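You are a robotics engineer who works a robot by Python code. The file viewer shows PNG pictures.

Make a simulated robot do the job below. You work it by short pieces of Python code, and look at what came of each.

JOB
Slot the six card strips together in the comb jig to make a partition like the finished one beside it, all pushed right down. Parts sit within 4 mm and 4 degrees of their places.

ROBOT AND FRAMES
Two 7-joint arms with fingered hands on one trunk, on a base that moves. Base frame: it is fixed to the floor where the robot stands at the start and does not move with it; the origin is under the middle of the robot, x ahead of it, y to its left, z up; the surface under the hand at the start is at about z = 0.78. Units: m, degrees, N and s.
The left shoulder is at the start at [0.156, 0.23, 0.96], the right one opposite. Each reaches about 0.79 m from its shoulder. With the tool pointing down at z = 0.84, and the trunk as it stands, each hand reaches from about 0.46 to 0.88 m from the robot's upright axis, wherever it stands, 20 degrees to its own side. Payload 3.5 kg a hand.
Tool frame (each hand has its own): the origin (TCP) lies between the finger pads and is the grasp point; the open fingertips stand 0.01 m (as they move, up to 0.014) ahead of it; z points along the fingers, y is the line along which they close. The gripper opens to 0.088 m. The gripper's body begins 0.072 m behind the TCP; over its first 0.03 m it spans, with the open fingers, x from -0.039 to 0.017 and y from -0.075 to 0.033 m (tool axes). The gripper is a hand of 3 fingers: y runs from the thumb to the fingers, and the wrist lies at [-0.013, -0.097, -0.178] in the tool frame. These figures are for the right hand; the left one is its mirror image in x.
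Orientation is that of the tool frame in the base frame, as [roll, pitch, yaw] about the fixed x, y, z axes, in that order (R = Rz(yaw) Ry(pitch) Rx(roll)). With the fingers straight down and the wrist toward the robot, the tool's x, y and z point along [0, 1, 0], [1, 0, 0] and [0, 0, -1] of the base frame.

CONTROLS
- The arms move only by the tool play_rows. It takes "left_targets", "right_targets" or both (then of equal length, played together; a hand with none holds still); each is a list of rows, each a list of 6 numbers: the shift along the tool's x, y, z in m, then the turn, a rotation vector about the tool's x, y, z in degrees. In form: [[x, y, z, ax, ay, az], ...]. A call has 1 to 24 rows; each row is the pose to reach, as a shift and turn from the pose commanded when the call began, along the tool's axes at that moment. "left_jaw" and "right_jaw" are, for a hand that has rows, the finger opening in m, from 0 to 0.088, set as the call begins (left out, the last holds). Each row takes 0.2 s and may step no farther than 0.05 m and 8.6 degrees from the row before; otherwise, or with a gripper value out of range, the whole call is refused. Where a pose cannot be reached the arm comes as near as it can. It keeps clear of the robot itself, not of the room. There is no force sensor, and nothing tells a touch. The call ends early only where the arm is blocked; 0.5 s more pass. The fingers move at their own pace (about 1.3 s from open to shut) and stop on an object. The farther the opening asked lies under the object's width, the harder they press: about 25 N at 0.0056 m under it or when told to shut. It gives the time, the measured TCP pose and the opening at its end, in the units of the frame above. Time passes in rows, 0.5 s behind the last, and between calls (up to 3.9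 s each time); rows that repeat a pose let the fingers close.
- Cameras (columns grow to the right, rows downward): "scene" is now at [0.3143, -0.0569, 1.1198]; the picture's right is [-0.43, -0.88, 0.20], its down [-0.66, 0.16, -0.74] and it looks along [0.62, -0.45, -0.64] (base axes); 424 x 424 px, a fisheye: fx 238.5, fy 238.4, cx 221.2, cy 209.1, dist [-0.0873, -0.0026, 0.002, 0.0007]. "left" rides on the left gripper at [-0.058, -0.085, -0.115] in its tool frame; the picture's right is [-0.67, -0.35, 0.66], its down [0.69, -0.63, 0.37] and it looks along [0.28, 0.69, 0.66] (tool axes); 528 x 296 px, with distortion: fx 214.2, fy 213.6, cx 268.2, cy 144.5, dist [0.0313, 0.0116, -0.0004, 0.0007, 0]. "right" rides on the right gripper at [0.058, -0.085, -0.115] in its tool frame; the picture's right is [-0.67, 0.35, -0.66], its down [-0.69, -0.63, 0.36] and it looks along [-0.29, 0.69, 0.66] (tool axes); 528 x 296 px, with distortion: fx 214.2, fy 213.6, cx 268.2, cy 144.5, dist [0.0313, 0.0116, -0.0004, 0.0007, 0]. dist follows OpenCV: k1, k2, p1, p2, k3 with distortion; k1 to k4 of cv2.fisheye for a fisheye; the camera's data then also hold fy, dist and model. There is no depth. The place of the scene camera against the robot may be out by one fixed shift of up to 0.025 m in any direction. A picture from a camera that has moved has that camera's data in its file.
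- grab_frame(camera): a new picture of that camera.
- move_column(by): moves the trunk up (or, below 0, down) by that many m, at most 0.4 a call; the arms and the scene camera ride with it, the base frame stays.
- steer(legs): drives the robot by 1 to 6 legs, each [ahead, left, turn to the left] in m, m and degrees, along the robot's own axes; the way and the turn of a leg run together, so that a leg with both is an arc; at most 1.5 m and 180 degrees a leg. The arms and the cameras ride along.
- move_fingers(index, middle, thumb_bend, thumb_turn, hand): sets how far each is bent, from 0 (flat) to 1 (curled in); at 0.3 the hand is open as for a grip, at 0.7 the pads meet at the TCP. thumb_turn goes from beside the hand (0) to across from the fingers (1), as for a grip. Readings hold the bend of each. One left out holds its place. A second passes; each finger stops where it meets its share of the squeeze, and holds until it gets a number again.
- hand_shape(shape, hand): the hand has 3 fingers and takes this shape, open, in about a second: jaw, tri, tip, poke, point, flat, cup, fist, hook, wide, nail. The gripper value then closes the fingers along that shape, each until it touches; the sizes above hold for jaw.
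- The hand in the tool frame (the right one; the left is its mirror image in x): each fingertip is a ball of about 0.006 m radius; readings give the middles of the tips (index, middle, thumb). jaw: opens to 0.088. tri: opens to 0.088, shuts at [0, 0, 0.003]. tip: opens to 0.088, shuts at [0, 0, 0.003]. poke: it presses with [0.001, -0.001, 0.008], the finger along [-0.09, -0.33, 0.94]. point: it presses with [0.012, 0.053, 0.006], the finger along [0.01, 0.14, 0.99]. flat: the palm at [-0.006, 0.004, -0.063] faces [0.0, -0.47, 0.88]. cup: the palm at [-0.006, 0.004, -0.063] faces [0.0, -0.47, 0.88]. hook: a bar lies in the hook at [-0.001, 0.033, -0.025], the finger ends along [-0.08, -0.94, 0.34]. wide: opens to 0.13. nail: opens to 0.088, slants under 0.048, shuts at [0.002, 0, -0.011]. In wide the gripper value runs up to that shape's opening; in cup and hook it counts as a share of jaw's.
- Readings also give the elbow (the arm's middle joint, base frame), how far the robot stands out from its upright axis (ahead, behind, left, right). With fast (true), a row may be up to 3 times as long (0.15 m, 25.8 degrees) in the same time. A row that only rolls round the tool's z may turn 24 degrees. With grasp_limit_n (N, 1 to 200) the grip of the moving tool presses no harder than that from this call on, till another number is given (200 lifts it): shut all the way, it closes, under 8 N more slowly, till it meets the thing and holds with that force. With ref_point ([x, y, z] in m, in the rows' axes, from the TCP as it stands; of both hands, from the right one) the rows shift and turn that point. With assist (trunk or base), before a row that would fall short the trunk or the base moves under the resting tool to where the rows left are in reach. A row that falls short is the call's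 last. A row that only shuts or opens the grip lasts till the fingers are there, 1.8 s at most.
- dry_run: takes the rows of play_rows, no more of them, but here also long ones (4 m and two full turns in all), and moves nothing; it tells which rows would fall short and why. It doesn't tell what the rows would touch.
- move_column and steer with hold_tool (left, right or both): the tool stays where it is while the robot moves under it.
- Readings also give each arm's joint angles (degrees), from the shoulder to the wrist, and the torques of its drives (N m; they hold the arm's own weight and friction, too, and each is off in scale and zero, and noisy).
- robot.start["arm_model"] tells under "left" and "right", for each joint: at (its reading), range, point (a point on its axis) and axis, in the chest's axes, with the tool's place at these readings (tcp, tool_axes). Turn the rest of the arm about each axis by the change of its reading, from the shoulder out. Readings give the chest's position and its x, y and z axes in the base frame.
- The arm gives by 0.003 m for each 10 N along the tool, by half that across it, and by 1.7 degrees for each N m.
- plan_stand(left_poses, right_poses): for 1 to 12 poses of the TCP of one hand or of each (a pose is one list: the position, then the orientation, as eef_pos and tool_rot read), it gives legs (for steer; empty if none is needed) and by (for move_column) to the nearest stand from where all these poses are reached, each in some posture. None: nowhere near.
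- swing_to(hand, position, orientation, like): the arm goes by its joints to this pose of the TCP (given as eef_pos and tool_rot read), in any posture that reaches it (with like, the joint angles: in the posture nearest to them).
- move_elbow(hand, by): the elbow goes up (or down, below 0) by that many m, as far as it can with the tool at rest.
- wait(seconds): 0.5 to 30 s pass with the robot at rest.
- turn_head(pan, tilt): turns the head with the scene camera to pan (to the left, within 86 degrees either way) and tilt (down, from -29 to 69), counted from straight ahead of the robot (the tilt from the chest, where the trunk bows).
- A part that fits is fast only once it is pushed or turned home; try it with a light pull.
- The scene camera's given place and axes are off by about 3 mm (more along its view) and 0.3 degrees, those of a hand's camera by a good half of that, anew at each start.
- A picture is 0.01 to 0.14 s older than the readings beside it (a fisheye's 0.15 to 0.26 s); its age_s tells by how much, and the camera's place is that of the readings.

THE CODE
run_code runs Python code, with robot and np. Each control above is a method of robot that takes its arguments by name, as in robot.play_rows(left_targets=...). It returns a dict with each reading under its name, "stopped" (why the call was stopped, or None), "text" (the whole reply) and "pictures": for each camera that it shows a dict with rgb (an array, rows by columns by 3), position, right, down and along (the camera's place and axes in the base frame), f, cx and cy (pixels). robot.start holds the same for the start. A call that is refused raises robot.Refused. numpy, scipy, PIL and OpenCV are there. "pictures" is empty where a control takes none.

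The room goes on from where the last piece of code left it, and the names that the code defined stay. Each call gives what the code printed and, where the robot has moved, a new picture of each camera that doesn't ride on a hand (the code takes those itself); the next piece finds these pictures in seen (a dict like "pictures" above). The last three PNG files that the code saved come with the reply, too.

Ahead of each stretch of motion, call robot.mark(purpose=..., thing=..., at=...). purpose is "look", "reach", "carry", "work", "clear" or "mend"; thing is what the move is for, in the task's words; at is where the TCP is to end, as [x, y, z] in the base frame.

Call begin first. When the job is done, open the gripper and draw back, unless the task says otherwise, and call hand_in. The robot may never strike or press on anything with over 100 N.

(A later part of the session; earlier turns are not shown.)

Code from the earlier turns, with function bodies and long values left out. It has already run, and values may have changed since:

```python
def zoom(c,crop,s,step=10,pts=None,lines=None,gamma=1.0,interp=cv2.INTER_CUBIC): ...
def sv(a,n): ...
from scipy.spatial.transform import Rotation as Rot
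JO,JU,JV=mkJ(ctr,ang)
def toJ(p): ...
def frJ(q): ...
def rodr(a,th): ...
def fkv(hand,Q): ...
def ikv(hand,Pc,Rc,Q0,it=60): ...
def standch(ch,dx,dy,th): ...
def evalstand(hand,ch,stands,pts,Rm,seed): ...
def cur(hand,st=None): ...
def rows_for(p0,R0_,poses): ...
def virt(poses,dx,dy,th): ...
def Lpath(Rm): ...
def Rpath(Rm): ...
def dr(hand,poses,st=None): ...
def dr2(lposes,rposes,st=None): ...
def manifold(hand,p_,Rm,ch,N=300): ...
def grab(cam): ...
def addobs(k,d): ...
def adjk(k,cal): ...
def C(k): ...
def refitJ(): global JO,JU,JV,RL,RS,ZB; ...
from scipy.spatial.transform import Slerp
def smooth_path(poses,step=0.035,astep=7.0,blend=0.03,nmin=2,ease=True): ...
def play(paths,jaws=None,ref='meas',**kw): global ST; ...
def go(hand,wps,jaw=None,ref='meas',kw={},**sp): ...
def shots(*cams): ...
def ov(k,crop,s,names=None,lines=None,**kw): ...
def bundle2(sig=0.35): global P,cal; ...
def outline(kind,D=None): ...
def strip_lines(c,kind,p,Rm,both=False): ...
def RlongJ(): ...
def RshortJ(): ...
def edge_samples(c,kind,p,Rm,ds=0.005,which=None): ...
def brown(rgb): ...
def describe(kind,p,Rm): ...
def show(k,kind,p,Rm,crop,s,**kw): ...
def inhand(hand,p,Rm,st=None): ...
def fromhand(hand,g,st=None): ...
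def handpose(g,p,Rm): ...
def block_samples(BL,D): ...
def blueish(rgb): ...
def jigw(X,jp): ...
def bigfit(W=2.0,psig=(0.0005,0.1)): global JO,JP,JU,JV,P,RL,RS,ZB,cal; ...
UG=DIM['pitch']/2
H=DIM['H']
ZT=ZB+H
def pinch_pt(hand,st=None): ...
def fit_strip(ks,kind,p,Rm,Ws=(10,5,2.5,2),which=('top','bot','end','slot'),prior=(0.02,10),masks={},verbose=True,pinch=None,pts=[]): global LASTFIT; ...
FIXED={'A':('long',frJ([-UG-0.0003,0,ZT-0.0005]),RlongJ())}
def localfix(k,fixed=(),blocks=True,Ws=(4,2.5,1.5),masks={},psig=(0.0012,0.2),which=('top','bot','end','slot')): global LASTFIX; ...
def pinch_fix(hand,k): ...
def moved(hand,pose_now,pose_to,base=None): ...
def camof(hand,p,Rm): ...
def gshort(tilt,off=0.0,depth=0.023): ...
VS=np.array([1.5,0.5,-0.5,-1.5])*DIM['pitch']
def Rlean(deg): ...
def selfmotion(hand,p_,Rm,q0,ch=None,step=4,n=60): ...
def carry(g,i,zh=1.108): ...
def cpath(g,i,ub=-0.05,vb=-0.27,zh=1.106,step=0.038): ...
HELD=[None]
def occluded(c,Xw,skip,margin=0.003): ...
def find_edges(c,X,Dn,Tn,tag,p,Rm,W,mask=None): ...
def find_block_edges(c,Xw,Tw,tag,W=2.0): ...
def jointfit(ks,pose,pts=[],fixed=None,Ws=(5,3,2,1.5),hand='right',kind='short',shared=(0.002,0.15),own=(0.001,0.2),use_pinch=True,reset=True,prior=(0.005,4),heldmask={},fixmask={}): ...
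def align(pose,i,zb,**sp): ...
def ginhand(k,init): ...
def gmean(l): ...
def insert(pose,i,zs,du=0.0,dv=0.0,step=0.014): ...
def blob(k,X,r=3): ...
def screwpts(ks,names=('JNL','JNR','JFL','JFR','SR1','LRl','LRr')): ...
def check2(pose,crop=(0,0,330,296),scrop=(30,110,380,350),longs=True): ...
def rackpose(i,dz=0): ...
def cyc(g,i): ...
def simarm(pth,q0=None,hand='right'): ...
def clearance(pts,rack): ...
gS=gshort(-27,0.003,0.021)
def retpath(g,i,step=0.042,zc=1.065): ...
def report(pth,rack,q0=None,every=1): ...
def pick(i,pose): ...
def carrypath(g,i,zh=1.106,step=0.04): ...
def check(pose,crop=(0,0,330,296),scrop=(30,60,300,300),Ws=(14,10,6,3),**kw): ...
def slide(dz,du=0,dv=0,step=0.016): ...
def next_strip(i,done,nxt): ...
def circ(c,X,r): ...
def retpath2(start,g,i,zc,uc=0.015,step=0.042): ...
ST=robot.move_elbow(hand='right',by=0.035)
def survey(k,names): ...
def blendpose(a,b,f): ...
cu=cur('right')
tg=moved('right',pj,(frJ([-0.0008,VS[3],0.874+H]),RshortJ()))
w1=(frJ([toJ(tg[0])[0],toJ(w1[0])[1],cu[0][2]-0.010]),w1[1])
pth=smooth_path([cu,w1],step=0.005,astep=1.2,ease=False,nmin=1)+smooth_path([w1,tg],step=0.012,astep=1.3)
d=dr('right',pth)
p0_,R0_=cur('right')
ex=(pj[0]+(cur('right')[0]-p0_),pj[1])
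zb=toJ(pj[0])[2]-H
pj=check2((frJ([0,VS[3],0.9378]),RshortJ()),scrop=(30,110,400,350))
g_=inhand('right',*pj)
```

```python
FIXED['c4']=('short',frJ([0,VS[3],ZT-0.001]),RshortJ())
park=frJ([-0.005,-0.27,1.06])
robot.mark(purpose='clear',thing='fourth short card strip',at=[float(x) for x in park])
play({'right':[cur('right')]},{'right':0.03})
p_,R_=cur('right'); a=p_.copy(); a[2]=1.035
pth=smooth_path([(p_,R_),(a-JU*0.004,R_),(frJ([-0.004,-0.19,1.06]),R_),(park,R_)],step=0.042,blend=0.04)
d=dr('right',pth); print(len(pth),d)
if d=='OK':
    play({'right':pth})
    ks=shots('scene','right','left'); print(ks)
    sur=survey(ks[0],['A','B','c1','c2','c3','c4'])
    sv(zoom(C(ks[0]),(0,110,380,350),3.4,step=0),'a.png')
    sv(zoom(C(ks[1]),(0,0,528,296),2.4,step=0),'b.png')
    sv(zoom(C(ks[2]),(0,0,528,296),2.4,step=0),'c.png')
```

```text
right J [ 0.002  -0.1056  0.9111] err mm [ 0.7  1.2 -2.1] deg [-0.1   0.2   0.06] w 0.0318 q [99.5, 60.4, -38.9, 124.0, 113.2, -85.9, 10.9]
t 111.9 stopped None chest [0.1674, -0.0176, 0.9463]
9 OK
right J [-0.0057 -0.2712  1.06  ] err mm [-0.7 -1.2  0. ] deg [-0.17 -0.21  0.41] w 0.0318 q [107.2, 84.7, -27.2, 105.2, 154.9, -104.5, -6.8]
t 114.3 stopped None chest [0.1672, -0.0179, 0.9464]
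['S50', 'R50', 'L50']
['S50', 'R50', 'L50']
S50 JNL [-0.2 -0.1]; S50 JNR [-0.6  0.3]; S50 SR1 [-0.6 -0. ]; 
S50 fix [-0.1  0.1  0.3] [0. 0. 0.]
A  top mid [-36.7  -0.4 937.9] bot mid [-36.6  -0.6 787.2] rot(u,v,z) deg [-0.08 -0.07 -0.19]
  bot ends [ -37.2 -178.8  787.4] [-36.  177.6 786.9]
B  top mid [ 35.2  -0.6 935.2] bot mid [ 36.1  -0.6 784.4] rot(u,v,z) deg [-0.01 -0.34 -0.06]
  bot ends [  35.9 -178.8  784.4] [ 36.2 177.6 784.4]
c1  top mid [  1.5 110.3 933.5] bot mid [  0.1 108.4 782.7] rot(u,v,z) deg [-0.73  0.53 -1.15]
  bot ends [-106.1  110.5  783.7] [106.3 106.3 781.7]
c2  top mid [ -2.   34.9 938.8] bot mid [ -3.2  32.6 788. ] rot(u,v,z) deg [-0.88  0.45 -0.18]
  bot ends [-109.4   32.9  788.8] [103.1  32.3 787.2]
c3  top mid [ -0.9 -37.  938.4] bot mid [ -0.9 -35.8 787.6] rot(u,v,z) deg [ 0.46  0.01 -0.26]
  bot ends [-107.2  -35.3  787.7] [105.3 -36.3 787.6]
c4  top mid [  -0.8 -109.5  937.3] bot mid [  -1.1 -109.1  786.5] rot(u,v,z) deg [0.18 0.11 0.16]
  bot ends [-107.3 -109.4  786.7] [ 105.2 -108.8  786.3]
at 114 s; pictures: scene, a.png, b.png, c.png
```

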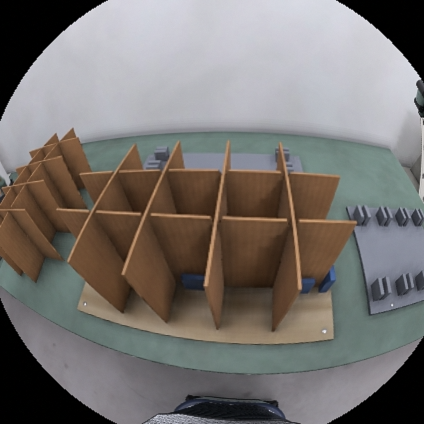

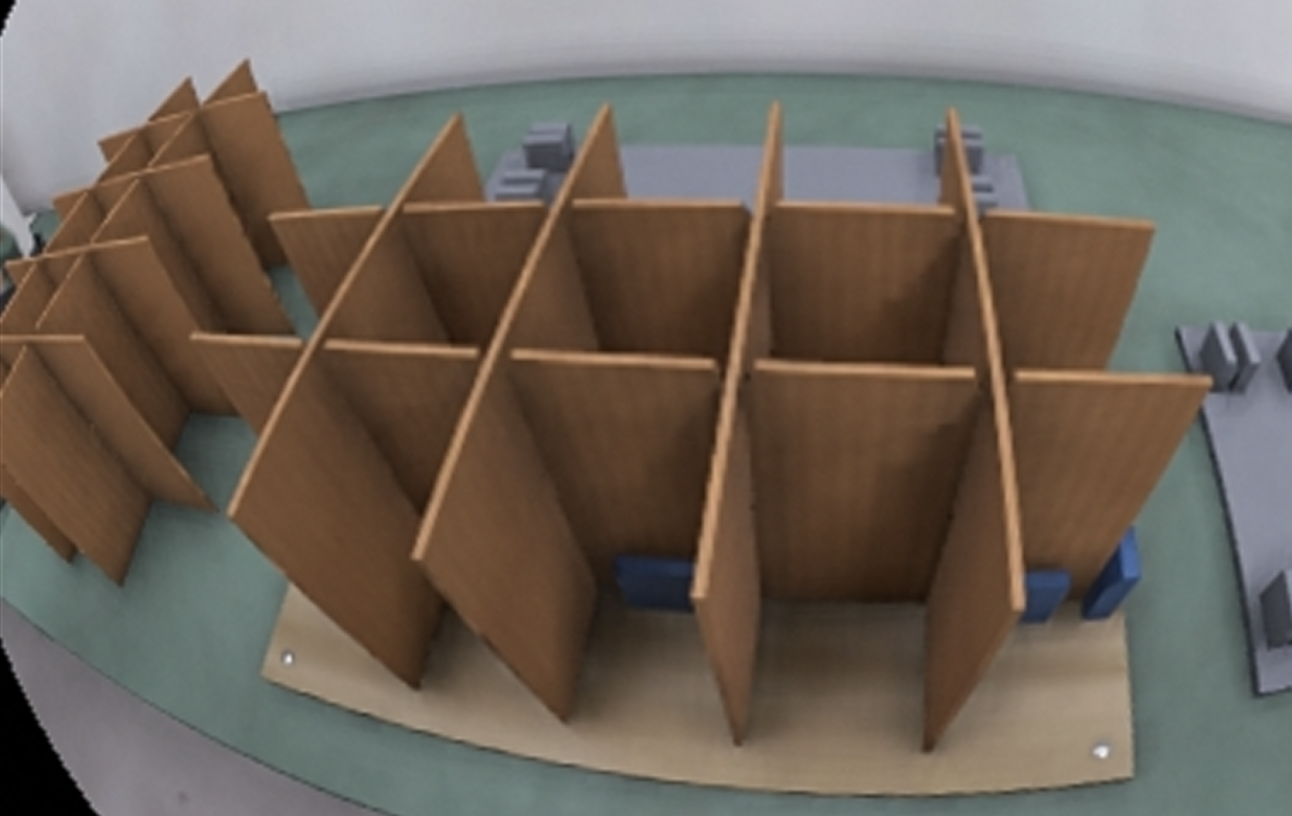

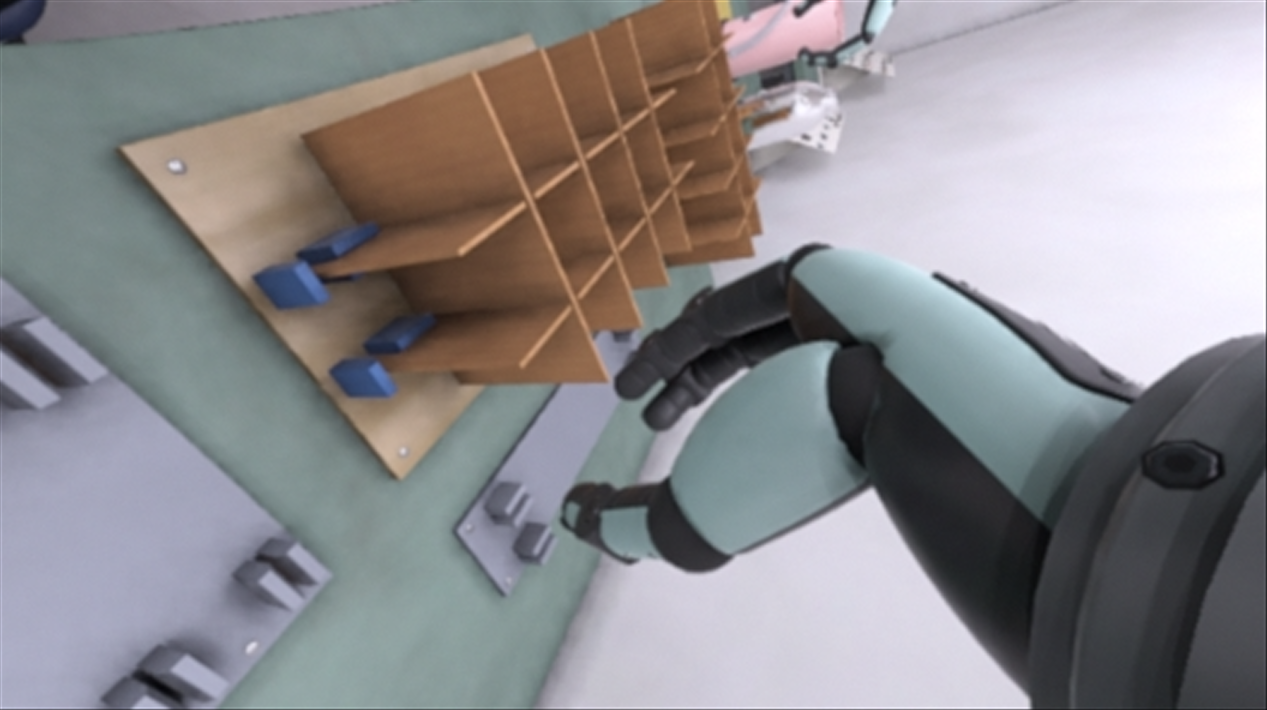

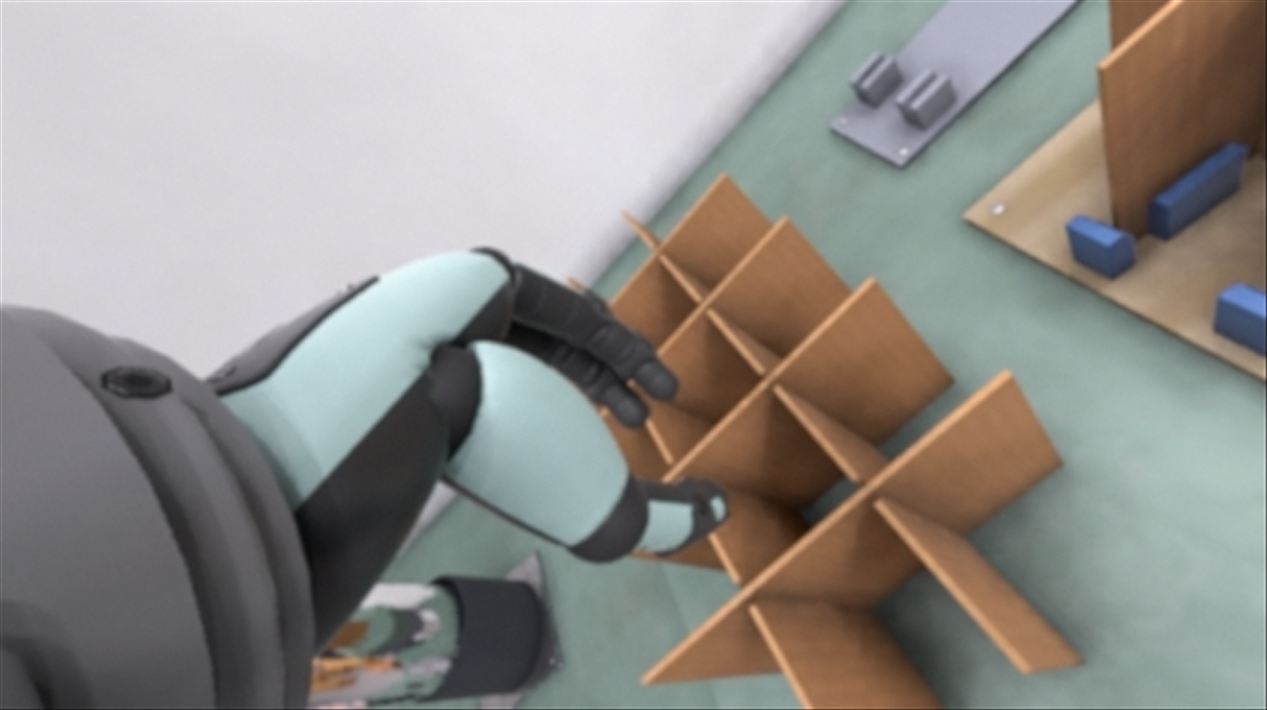

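```python
HELD[0]=None
localfix('R50',fixed=['A','B','c4'])
for n in ['A','B','c1','c2','c3','c4']:
    kd=FIXED[n][0]; q=fit_strip(['S50','R50'],kd,*FIXED[n][1:],Ws=(4,2.5,2),prior=(0.002,1.5),verbose=False)
    mid=toJ(q[0]+q[1]@[0,0,-H/2]); nom={'A':[-UG,0],'B':[UG,0],'c1':[0,VS[0]],'c2':[0,VS[1]],'c3':[0,VS[2]],'c4':[0,VS[3]]}[n]
    B_=RlongJ() if kd=='long' else RshortJ()
    print(n,'centre off mm',np.round((mid[:2]-nom)*1000,1),'top z',round(toJ(q[0])[2]*1000,1),'angle',round(float(np.degrees(Rot.from_matrix(q[1]@B_.T).magnitude())),2))
sv(zoom(C('R50'),(90,0,330,180),5.2,step=0),'a.png')
```

```text
R50 {'blocks': 9, 'A': 66, 'B': 66, 'c4': 114} fix mm [1.6 0.1 0.4] deg [-0.04  0.08  0.11] mad 0.1
A centre off mm [-0.5 -1.2] top z 936.7 angle 0.7
B centre off mm [-3.2 -1.4] top z 930.8 angle 6.39
c1 centre off mm [-1. -1.] top z 938.8 angle 0.39
c2 centre off mm [-1.5 -1.2] top z 938.9 angle 0.36
c3 centre off mm [-0.  -0.3] top z 938.8 angle 0.64
c4 centre off mm [-0.3 -1.1] top z 938.7 angle 0.36
at 114 s; pictures: a.png
```

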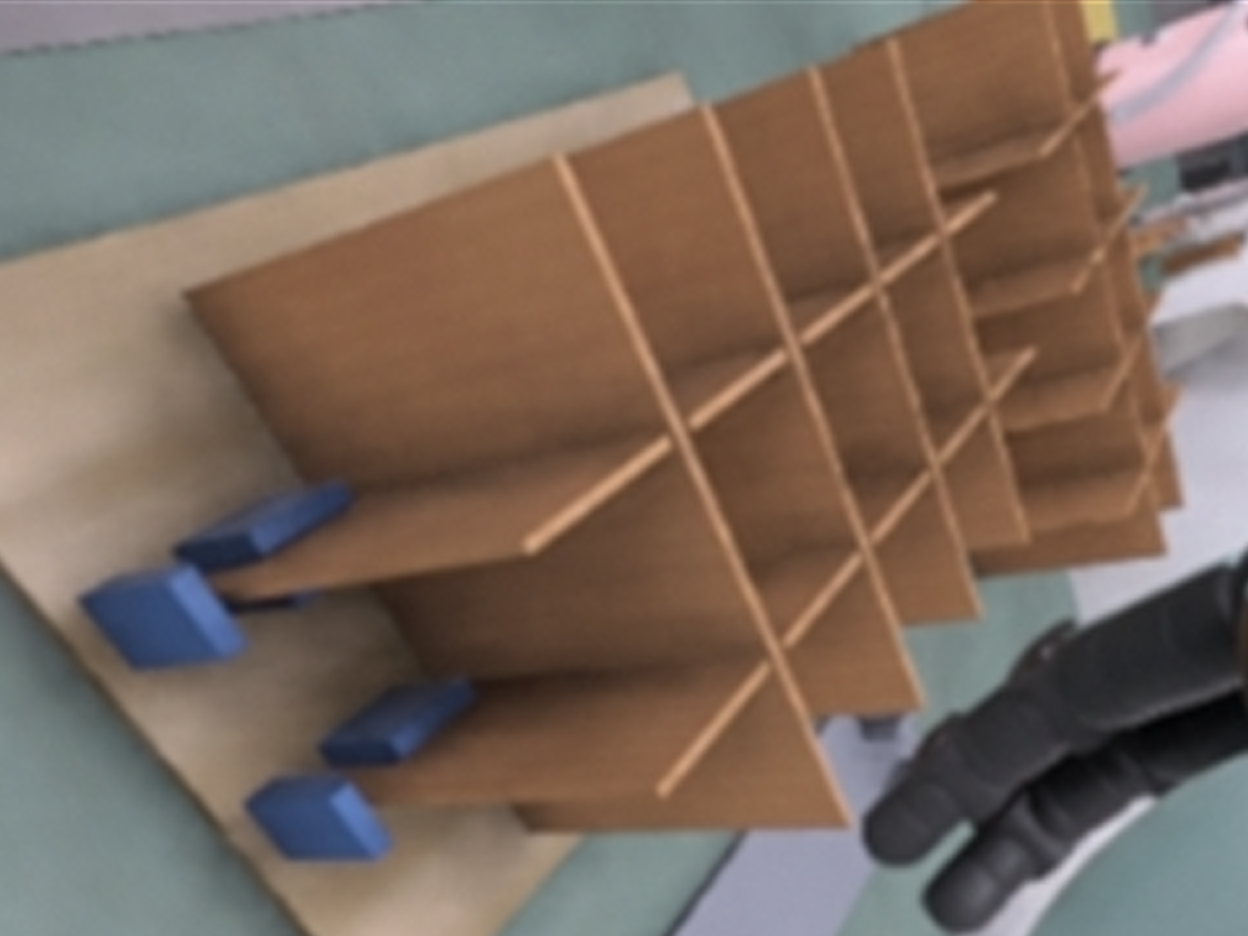

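```python
describe('long',*FIXED['B'][1:])
from PIL import Image
for i,(k,crop,s) in enumerate([('R50',(120,20,310,180),6),('S50',(60,150,360,300),4.2),('L50',(400,0,528,150),6)]):
    sv(show(k,'long',*FIXED['B'][1:],crop,s),'abc'[i]+'.png')
for ks in (['S50'],['S50','L50'],['S50','R50','L50']):
  for wh in (('top','end'),('top','bot','end')):
    q=fit_strip(ks,'long',*FIXED['B'][1:],Ws=(2,1.5),which=wh,prior=(0.002,1.5),verbose=True); describe('long',*q)
```

```text
top mid [ 36.    0.  937.8] bot mid [ 36.    0.  787.1] rot(u,v,z) deg [0. 0. 0.]
  bot ends [  36.  -178.2  787.1] [ 36.  178.2 787.1]
S50 {'end': (21, -0.02), 'top': (50, 0.01)} mad 0.1 | 
  top mid [ 35.3  -0.7 938.2] bot mid [ 35.8  -0.8 787.4] rot(u,v,z) deg [-0.04 -0.2  -0.02]
  bot ends [  35.8 -179.   787.5] [ 35.9 177.4 787.3]
S50 {'end': (21, -0.02), 'top': (50, 0.01)} mad 0.1 | 
  top mid [ 35.3  -0.7 938.2] bot mid [ 35.8  -0.8 787.4] rot(u,v,z) deg [-0.04 -0.2  -0.02]
  bot ends [  35.8 -179.   787.5] [ 35.9 177.4 787.3]
S50 {'end': (21, -0.02), 'top': (51, 0.01)} mad 0.08 | L50 {'end': (23, -0.01), 'top': (1, 1.81)} mad 0.07 | 
  top mid [ 34.6   0.5 938.7] bot mid [ 35.9  -0.5 787.9] rot(u,v,z) deg [-0.36 -0.48 -0.43]
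  bot ends [  34.5 -178.7  789. ] [ 37.2 177.7 786.8]
S50 {'end': (21, -0.02), 'top': (51, 0.01)} mad 0.08 | L50 {'bot': (1, 0.81), 'end': (23, -0.01), 'top': (1, 1.81)} mad 0.07 | 
  top mid [ 34.6   0.5 938.7] bot mid [ 36.   -0.5 787.9] rot(u,v,z) deg [-0.36 -0.52 -0.43]
  bot ends [  34.6 -178.7  789.1] [ 37.3 177.7 786.8]
S50 {'end': (21, -0.34), 'top': (51, 0.09)} mad 0.16 | R50 {'end': (10, 0.09), 'top': (56, -0.11)} mad 0.12 | L50 {'end': (23, -0.03), 'top': (4, -0.88)} mad 0.16 | 
  top mid [ 36.2  -0.3 937.6] bot mid [ 36.3  -0.8 786.9] rot(u,v,z) deg [-0.2  -0.04 -0.25]
  bot ends [  35.6 -179.   787.5] [ 37.1 177.4 786.2]
S50 {'end': (21, -0.32), 'top': (50, 0.1)} mad 0.14 | R50 {'end': (10, 0.1), 'top': (56, -0.11)} mad 0.12 | L50 {'bot': (1, 0.96), 'end': (23, -0.01), 'top': (4, -0.87)} mad 0.14 | 
  top mid [ 36.2  -0.3 937.7] bot mid [ 36.4  -0.8 786.9] rot(u,v,z) deg [-0.21 -0.09 -0.26]
  bot ends [  35.6 -179.   787.5] [ 37.2 177.4 786.3]
at 114 s; pictures: a.png, b.png, c.png
```

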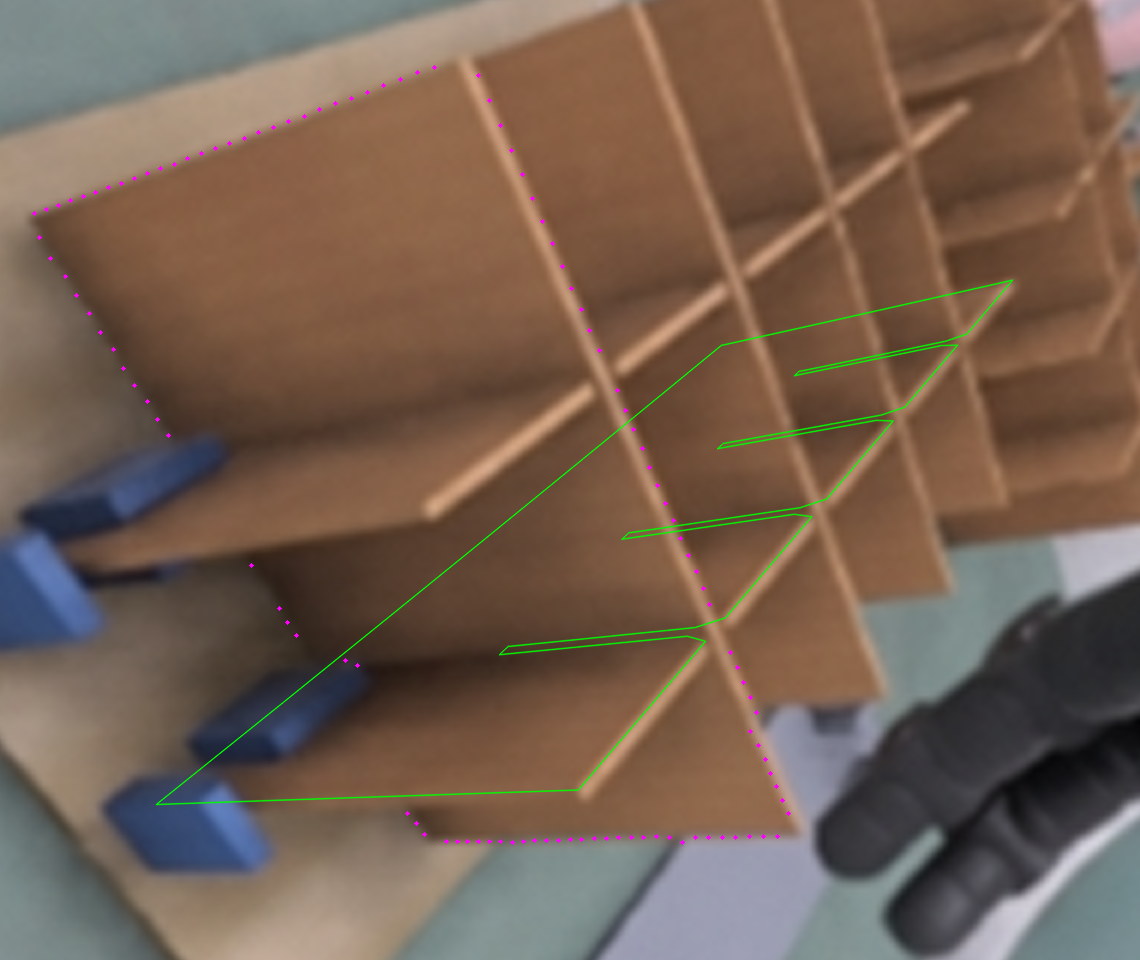

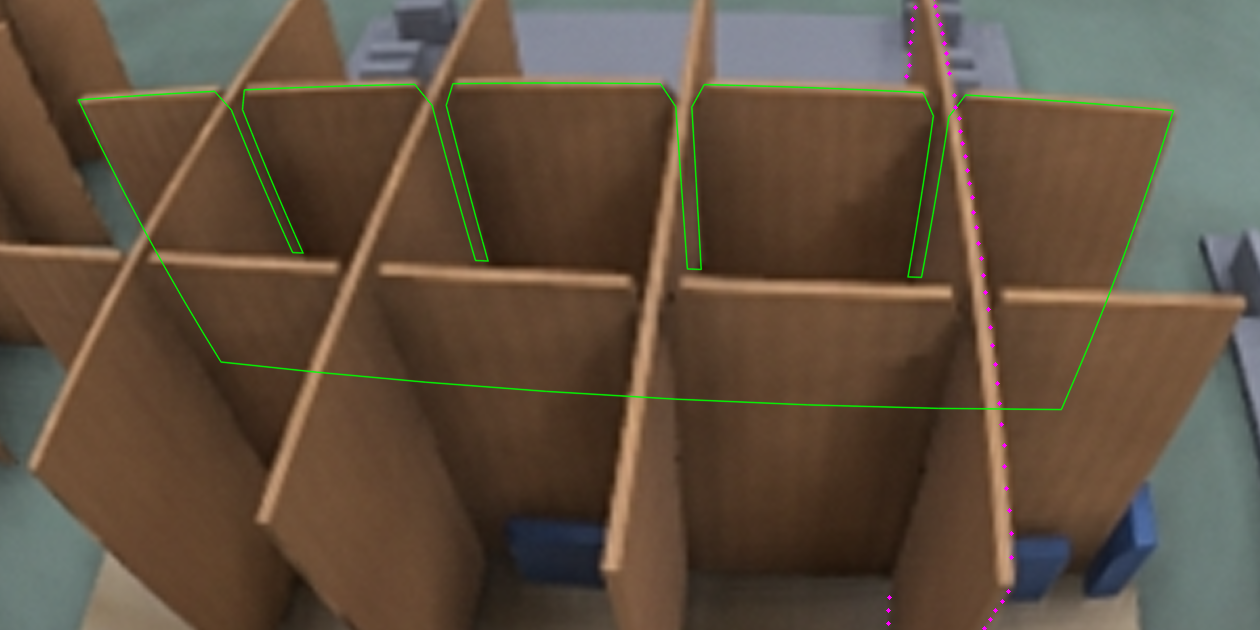

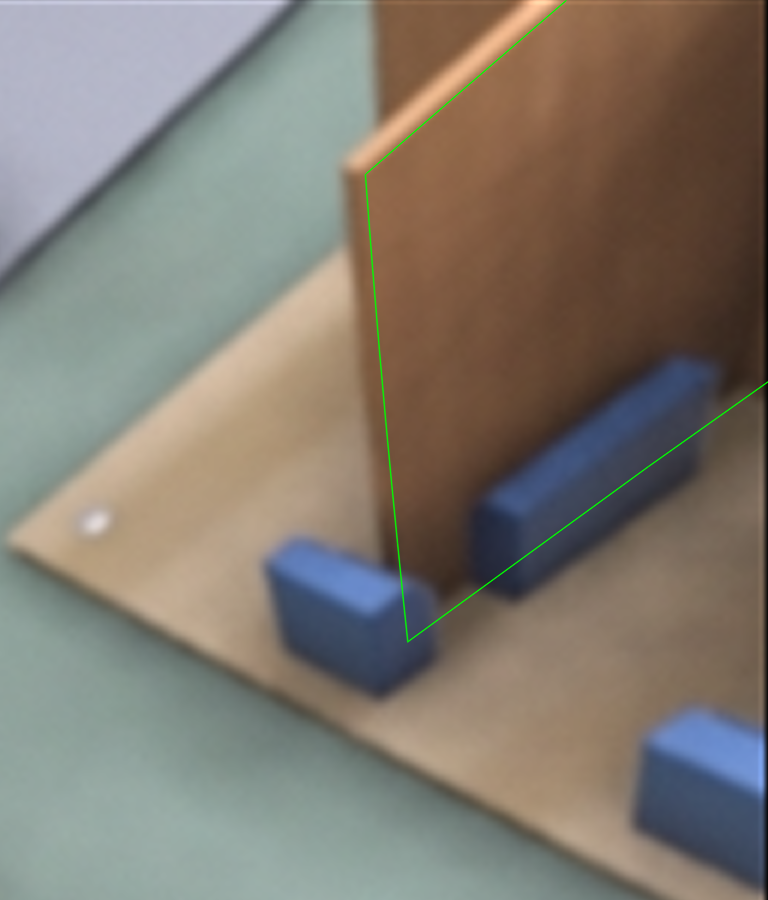

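Request:
hand_in()

```text
Handed in.
```

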